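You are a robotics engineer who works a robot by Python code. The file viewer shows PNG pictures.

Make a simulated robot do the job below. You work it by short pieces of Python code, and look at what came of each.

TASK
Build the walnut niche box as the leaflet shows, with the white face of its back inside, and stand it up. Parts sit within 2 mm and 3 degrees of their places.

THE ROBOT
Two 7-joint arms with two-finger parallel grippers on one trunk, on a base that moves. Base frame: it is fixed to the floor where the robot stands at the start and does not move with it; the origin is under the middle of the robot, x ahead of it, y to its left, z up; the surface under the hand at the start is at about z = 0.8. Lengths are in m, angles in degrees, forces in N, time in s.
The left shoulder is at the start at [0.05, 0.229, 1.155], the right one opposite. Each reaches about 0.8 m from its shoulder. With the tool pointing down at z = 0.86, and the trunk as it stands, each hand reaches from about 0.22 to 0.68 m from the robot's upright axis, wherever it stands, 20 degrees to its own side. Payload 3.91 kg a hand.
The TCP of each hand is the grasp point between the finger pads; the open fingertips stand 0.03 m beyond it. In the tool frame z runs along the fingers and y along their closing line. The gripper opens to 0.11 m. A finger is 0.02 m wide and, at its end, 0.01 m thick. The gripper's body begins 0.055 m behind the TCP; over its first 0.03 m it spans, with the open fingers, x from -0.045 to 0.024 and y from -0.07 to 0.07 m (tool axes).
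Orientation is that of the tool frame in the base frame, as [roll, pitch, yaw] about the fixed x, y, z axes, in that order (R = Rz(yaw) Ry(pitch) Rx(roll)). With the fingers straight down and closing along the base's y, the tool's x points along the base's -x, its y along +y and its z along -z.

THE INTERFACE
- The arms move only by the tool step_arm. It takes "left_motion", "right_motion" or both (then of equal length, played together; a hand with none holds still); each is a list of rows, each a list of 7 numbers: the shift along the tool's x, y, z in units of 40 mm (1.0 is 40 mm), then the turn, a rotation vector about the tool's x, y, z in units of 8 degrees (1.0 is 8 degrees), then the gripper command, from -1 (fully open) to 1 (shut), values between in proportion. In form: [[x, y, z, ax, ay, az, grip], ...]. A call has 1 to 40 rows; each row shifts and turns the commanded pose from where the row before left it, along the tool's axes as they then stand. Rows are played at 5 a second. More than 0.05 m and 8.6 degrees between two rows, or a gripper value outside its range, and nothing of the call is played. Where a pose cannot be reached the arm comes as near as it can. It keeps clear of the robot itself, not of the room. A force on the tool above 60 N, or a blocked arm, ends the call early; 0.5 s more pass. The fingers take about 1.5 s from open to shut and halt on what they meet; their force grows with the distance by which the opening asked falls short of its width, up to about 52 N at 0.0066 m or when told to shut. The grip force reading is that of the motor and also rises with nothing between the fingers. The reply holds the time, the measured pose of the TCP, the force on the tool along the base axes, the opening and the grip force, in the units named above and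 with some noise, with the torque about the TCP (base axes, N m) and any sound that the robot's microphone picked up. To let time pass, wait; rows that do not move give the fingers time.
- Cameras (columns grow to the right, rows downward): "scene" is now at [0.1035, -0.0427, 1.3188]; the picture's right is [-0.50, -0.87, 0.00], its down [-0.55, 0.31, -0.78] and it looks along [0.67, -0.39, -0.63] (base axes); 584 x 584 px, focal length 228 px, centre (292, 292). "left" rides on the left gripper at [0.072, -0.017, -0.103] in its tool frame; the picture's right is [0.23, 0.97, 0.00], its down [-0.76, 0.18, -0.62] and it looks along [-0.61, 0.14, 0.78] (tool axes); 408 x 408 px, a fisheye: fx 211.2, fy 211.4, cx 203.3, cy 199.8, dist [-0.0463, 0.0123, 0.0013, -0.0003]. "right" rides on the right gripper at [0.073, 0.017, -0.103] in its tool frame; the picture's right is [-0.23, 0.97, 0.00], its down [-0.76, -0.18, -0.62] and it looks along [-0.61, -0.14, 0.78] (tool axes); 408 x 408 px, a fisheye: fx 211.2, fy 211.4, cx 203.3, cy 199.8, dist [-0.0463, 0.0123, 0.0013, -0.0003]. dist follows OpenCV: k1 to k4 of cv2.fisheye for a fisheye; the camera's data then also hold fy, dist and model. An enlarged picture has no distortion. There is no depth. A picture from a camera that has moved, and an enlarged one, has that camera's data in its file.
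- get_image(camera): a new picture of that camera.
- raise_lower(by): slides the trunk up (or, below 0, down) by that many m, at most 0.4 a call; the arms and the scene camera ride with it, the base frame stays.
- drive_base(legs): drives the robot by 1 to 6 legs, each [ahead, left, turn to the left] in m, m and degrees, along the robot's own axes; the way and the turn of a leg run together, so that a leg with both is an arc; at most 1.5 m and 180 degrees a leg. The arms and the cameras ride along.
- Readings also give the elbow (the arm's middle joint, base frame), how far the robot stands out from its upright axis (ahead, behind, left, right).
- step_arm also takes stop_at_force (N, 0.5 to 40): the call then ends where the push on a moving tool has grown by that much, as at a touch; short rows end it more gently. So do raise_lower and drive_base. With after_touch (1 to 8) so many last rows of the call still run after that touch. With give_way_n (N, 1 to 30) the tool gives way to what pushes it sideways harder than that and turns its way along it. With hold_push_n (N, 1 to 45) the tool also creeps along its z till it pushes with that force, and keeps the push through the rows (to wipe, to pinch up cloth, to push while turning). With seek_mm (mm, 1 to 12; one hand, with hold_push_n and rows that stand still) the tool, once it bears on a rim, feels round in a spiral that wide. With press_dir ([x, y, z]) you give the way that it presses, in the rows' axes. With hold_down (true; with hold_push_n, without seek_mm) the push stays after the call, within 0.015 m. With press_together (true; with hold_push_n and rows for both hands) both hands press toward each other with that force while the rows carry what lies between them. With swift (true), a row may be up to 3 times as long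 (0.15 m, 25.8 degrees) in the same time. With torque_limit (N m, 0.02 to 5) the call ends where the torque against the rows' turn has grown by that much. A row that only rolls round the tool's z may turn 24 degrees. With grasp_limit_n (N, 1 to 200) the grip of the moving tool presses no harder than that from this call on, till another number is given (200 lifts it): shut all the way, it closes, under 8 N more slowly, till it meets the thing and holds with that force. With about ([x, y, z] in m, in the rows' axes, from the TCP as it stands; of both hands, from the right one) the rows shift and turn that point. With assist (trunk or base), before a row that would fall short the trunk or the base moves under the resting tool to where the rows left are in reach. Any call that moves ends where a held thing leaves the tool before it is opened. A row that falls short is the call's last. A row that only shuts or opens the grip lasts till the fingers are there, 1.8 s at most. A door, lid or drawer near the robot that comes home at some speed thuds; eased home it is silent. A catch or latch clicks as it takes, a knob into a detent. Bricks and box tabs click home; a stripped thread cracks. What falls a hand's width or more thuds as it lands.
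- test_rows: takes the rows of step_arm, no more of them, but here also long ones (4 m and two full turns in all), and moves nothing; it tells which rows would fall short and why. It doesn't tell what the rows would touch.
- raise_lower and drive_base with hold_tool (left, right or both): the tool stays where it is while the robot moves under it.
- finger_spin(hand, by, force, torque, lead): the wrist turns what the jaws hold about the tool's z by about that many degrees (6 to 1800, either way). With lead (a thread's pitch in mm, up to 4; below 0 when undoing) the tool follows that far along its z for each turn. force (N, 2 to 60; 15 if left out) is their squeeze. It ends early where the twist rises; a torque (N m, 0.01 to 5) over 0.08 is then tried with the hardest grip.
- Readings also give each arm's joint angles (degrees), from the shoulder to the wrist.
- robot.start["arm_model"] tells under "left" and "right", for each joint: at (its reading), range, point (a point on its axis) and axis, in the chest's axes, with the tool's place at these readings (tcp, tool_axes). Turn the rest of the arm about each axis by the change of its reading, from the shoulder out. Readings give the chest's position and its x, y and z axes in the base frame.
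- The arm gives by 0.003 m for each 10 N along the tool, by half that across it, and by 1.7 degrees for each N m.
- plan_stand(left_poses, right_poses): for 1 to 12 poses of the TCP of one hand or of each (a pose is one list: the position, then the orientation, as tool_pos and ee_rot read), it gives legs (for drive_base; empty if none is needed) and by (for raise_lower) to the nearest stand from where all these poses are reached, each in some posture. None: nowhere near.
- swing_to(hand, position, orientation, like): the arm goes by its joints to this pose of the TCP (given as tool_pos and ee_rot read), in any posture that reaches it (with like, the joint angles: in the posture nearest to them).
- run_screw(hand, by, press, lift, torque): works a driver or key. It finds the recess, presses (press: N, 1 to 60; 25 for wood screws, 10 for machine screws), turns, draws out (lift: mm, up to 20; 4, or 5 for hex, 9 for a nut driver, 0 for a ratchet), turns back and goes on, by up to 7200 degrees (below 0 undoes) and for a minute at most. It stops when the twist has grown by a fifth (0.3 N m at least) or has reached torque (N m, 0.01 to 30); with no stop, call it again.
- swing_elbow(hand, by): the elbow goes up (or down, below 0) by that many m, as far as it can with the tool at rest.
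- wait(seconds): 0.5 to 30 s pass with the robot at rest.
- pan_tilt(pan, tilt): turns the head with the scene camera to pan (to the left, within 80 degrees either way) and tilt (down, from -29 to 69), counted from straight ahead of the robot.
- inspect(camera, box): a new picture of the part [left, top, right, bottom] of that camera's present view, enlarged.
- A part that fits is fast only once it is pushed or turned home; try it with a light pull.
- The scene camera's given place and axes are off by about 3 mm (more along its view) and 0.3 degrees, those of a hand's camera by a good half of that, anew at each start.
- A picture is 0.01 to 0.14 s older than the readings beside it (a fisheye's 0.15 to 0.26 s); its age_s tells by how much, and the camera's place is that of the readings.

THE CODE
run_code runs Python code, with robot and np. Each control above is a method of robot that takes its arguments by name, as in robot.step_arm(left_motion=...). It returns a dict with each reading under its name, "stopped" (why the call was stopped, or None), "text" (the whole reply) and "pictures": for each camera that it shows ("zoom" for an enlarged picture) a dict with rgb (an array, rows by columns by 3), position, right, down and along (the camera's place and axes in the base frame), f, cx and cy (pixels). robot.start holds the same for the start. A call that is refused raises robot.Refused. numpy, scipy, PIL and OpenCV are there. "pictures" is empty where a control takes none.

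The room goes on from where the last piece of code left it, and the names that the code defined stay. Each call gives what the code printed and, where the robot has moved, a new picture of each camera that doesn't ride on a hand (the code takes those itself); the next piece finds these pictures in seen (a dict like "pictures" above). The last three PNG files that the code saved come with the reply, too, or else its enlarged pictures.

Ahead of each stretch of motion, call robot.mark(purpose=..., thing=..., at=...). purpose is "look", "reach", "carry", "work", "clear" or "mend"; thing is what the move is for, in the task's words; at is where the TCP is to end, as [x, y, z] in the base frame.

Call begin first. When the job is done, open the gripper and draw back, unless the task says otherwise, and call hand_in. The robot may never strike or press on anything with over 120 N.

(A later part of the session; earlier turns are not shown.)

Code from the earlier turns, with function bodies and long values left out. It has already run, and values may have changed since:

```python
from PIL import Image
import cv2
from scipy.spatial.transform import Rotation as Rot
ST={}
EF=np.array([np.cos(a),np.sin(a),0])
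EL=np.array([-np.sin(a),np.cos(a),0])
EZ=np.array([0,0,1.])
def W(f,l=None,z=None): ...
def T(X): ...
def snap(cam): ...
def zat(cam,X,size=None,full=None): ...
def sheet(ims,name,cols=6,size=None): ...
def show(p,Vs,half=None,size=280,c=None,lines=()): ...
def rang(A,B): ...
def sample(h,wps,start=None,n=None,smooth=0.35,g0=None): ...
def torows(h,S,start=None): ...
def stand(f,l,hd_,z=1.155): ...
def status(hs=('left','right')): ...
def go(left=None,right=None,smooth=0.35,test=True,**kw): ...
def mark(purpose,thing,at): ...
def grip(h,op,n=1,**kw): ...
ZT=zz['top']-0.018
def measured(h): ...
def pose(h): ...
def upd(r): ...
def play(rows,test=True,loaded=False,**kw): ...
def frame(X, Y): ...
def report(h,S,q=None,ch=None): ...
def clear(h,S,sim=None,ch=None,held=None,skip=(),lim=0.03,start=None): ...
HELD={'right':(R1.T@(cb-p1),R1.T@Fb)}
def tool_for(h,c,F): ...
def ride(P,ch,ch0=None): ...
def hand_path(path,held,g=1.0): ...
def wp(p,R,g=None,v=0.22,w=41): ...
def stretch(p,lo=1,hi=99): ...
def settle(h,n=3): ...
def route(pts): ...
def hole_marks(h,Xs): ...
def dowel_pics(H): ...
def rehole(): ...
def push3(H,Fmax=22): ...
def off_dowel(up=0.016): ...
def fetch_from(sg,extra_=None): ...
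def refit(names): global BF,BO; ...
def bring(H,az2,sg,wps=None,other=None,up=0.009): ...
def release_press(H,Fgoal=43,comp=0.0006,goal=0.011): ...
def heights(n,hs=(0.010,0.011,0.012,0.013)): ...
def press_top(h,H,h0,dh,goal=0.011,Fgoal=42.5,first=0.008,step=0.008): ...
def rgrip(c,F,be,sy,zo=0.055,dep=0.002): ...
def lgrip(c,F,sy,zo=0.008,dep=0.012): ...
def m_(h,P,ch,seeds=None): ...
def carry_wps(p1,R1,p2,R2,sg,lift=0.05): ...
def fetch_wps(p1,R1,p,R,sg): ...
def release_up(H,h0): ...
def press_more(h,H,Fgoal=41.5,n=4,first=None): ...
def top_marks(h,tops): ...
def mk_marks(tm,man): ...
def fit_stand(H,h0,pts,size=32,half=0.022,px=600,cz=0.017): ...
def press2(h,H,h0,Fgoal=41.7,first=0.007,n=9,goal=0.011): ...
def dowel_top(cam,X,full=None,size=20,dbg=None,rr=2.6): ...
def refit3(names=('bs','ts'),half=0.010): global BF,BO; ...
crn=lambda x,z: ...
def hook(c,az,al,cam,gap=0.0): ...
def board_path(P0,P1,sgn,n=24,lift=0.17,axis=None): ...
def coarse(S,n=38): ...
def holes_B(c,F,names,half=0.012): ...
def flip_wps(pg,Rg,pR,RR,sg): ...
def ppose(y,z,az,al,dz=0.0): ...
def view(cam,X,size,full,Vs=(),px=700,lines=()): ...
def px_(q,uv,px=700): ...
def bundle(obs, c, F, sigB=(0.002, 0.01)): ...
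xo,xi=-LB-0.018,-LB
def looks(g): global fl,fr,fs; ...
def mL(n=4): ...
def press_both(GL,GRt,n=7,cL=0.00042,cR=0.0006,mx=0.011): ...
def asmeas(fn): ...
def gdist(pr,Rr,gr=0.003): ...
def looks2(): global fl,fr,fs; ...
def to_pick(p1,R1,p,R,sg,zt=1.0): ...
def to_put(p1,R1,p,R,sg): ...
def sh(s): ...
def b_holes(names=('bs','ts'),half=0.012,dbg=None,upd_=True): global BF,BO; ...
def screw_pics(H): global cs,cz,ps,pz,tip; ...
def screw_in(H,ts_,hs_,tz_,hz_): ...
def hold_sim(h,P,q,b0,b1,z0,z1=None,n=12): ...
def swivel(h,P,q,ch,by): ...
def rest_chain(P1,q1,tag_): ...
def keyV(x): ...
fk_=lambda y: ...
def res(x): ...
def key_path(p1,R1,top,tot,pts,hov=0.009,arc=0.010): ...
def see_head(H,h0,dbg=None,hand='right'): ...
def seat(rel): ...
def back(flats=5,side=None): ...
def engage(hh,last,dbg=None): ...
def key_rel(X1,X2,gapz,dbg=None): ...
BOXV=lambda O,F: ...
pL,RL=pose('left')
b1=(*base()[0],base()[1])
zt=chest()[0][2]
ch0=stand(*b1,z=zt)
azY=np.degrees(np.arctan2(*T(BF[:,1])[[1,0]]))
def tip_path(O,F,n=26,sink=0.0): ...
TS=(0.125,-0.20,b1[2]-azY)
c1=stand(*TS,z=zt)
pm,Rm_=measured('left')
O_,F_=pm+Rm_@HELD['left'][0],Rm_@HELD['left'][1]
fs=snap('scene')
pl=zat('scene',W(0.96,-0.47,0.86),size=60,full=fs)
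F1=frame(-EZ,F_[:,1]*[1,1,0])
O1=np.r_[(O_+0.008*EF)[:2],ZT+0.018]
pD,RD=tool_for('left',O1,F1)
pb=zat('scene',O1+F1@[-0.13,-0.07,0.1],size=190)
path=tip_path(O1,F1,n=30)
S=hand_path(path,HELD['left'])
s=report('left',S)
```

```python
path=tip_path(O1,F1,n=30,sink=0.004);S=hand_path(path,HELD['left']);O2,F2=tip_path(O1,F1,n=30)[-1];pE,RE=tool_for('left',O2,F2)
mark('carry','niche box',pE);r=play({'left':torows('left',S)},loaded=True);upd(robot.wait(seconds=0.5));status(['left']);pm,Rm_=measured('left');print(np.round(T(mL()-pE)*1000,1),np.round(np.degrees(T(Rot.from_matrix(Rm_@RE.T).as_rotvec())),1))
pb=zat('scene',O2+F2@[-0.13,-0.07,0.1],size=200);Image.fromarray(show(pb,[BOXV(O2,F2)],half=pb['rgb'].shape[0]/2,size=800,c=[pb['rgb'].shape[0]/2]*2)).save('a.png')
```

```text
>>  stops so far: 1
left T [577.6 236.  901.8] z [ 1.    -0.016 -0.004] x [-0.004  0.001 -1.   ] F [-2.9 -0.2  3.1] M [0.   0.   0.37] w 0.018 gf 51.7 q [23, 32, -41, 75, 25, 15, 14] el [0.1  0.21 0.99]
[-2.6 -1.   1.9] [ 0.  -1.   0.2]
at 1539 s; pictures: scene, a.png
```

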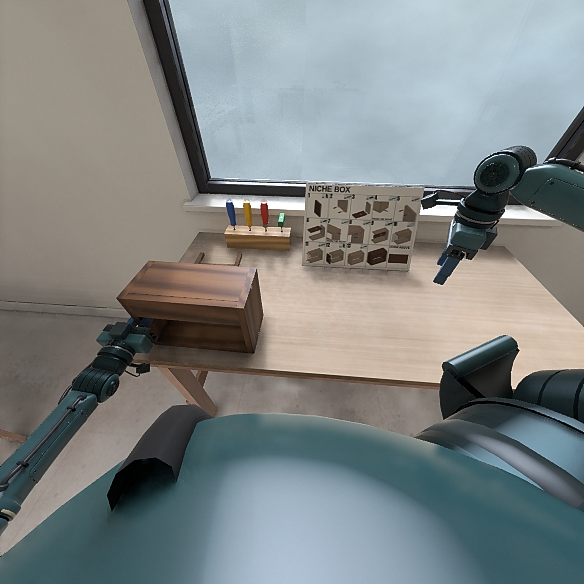

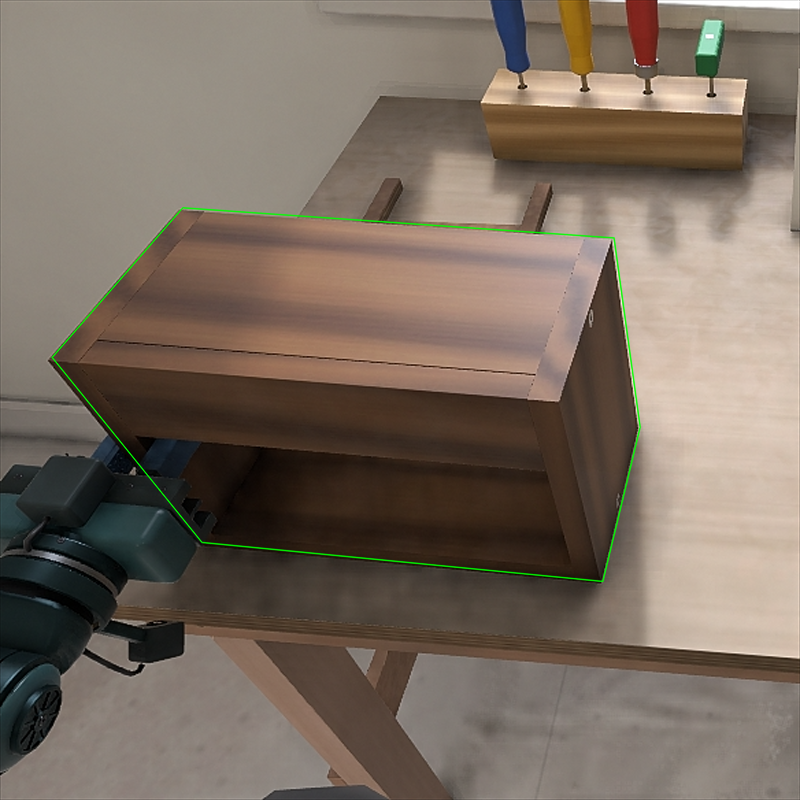

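```python
pc,Rc=pose('left');mark('clear','niche box',pE-0.13*RE[:,2]+0.04*EZ);grip('left',0.05);print(np.round(T(ST['left_force']),1),np.round(T(mL()-pE)*1000,1))
w=[wp(pE-0.075*RE[:,2],RE,v=0.1),wp(pE-0.14*RE[:,2]+0.04*EZ+0.01*EL,RE,v=0.15)];print(robot.test_rows(left_motion=torows('left',sample('left',w)))['text'])
go(left=w,loaded=True);upd(robot.wait(seconds=1.0));settle('left');status()
fs=snap('scene');pb=zat('scene',O2+F2@[-0.13,-0.07,0.1],size=180,full=fs);Image.fromarray(show(pb,[],half=pb['rgb'].shape[0]/2,size=900,c=[pb['rgb'].shape[0]/2]*2)).save('a.png')
Image.fromarray(cv2.resize(snap('left')['rgb'],(816,816),interpolation=cv2.INTER_CUBIC)).save('b.png')
```

```text
>>  stops so far: 1
[-0.4 -0.2 -0.4] [-0.7 -0.3 -2. ]
every row is in reach
>>  stops so far: 1
left T [438.9 249.  944.6] z [ 1.    -0.013 -0.001] x [-0.001 -0.001 -1.   ] F [ 0.1 -0.6  0.1] M [ 0.02 -0.04  0.01] w 0.0497 gf 0.2 q [-5, 49, -22, 103, 30, 12, 13] el [-0.04  0.23  1.02]
right T [ 654.6 -492.8 1068.1] z [ 0.01  -0.006 -1.   ] x [ 0.413  0.911 -0.002] F [-0.7  0.8 -0.7] M [-0.   -0.02  0.  ] w 0.06 gf 0.0 q [114, 95, -107, 107, 89, -97, 154] el [ 0.41 -0.66  1.23]
at 1545 s; pictures: scene, a.png, b.png
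```

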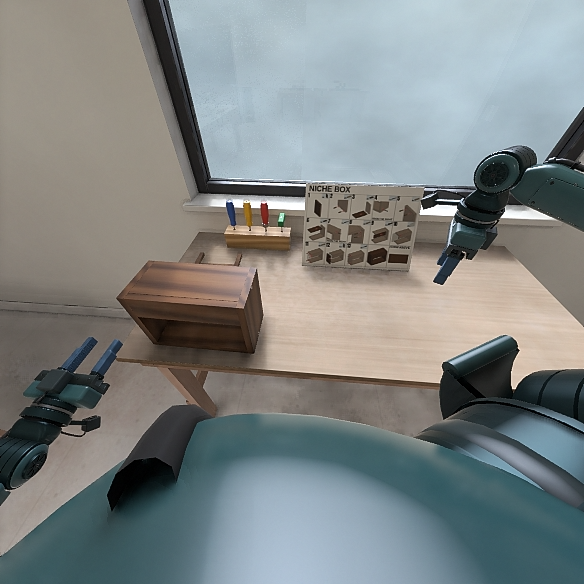

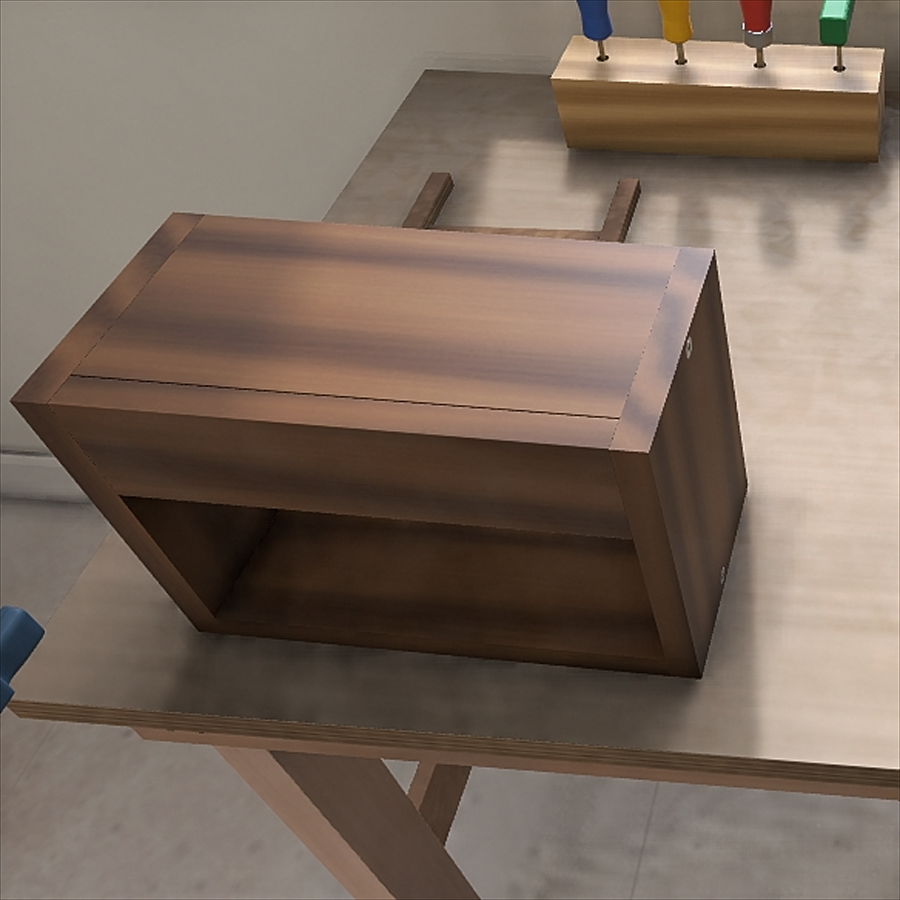

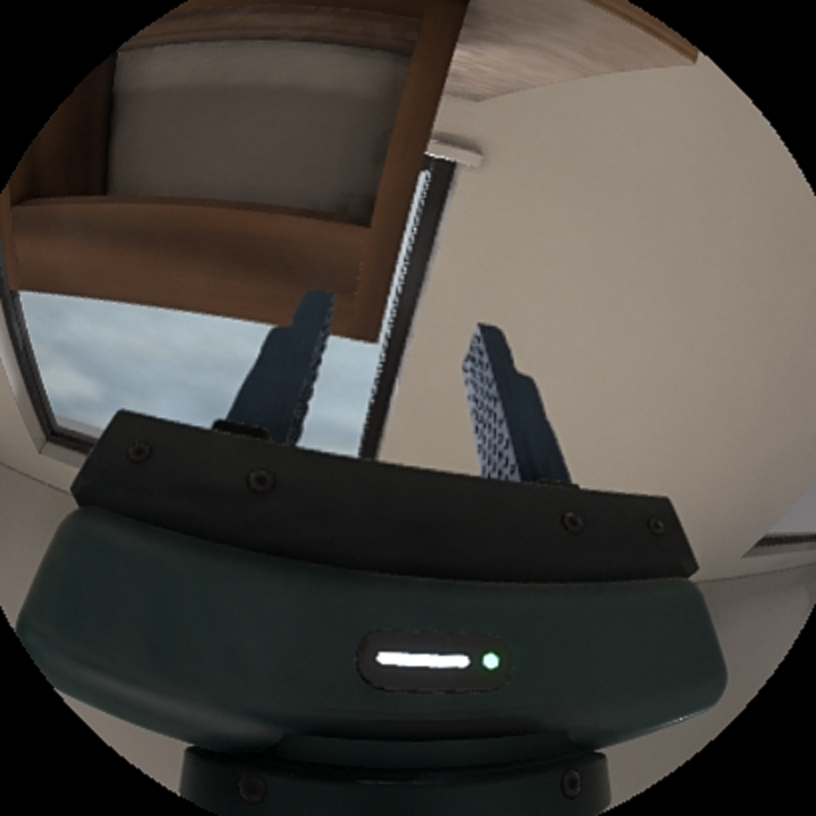

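```python
fs=snap('scene');fr=snap('right');ims=[]
for cam,P,sz,fu in(('scene',(xi,-0.125,0.19),30,fs),('scene',(xi,-0.015,0.2),26,fs),('scene',(0,-0.125,0.19),30,fs),('scene',(0,-0.015,0.2),26,fs),('scene',(0,-0.135,0.01),26,fs),('scene',(xi,-0.135,0.01),26,fs)):
    q=zat(cam,O2+F2@np.array(P),size=sz,full=fu);ims.append(cv2.resize(q['rgb'],(450,450),interpolation=cv2.INTER_CUBIC))
sheet(ims,'a.png',cols=3)
q=zat('scene',O2+F2@np.array([0.018,-0.07,0.1]),size=70,full=fs);q2=zat('left',O2+F2@np.array([-0.16,-0.03,0.07]),size=150)
sheet([cv2.resize(stretch(q)['rgb'],(650,650)),cv2.resize(stretch(q2)['rgb'],(650,650))],'b.png')
r=robot.inspect(camera='scene',box=[100,60,584,544]);Image.fromarray(cv2.resize(r['pictures']['zoom']['rgb'],(1000,1000),interpolation=cv2.INTER_CUBIC)).save('c.png')
```

```text
at 1545 s; pictures: a.png, b.png, c.png
```

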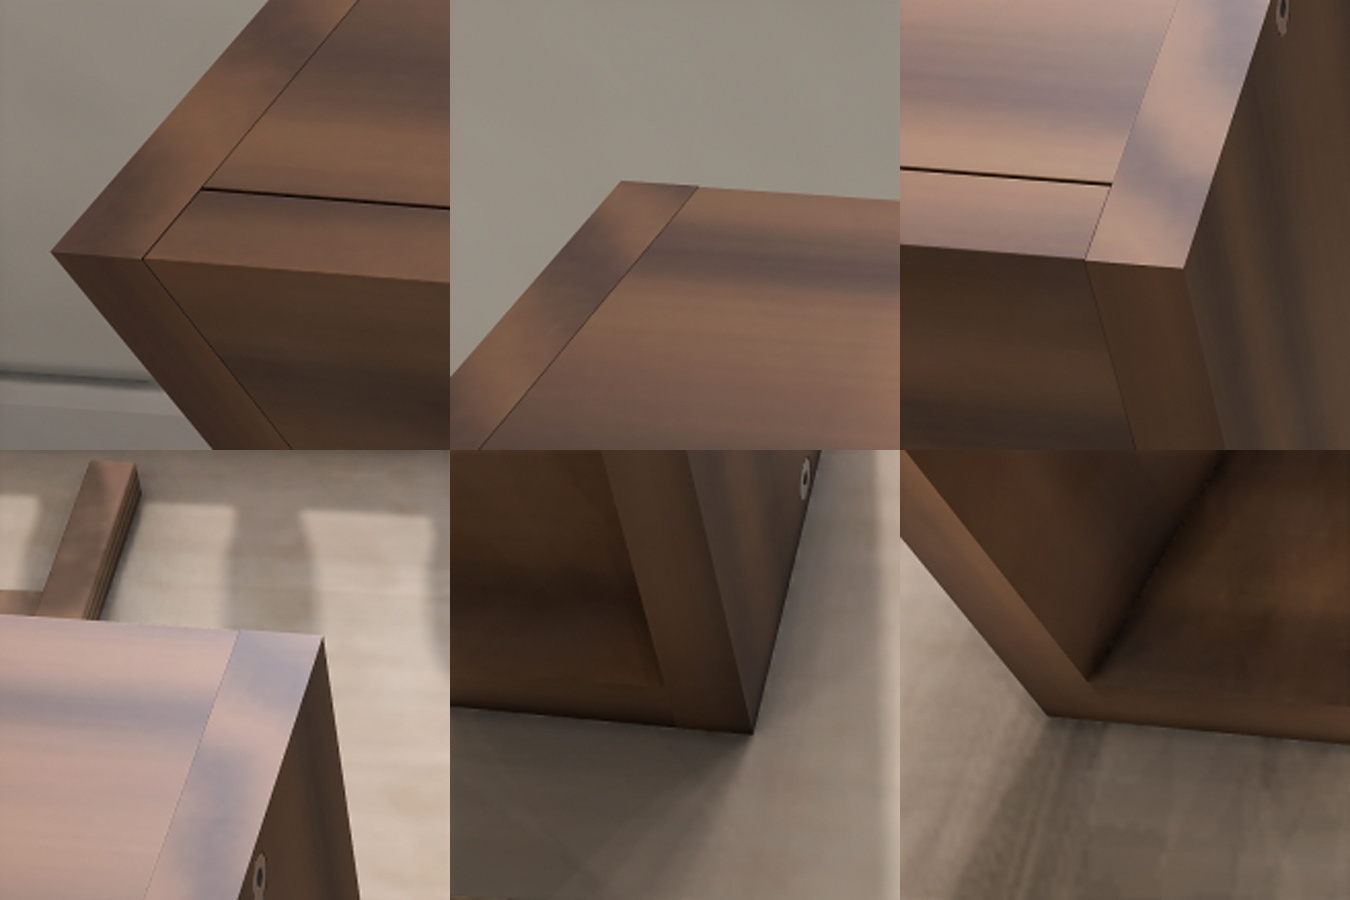

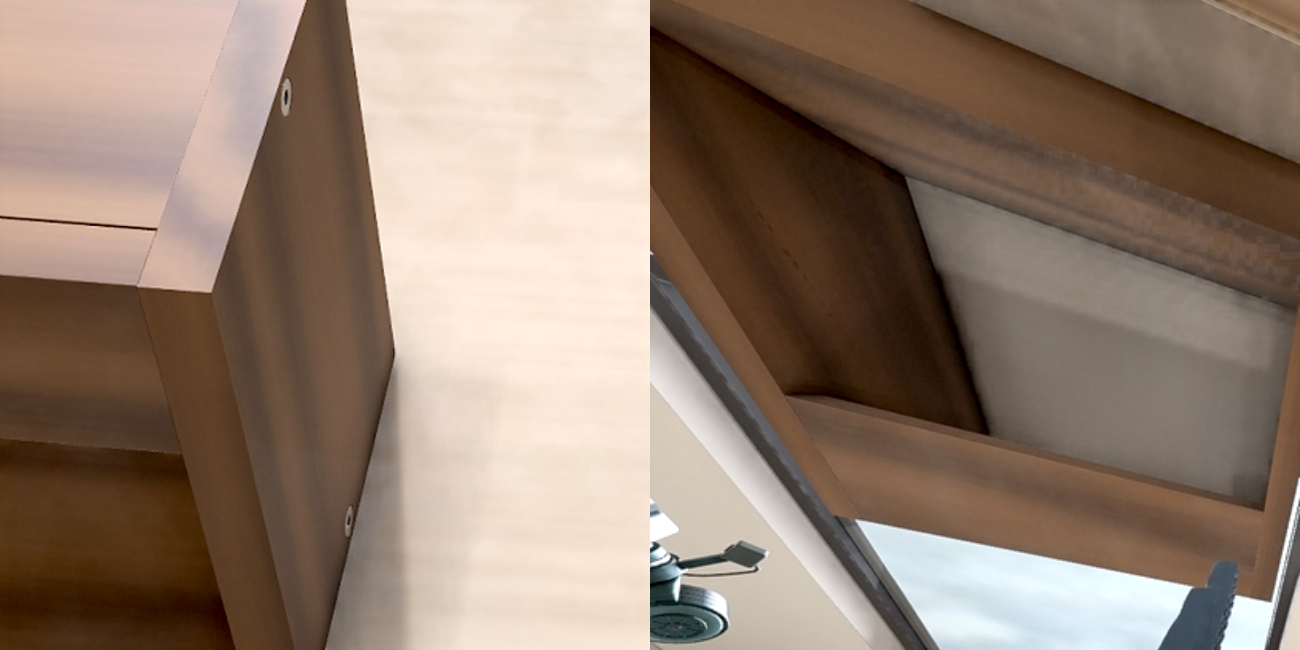

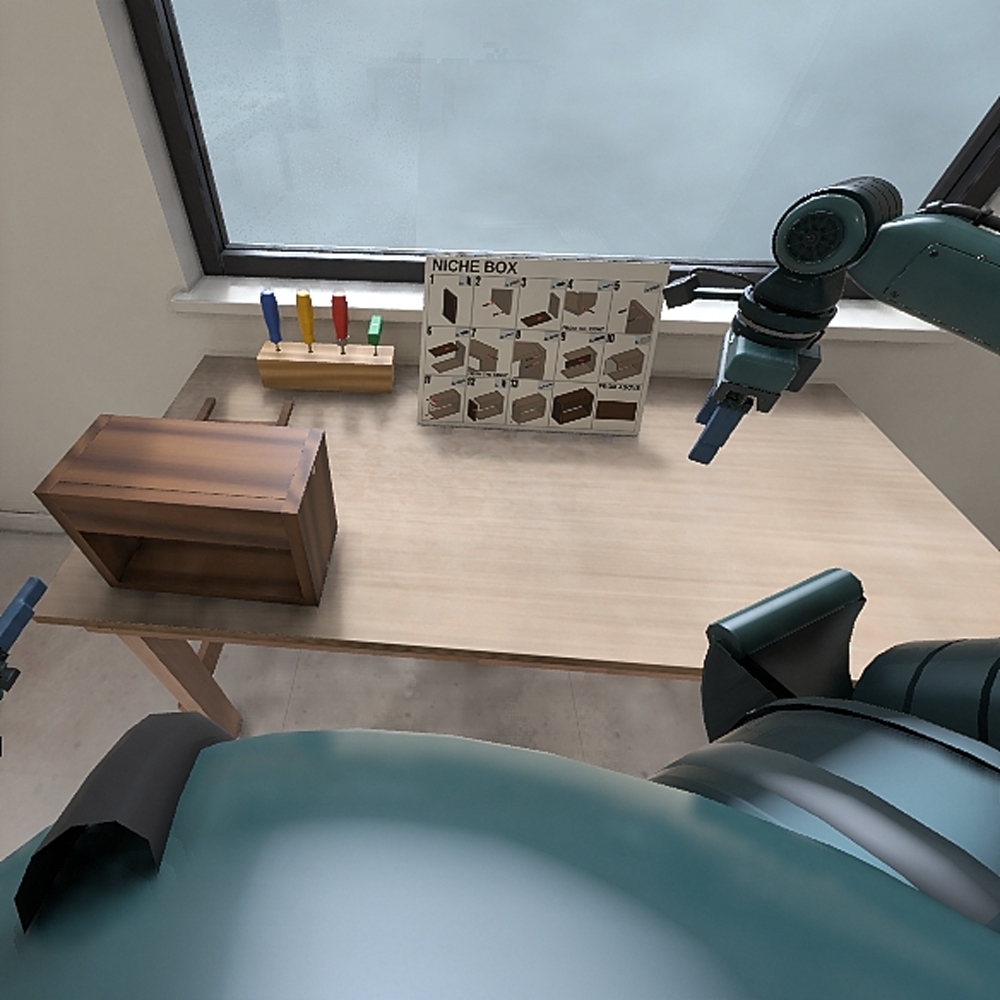

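Request:
hand_in()

```text
Handed in.
```

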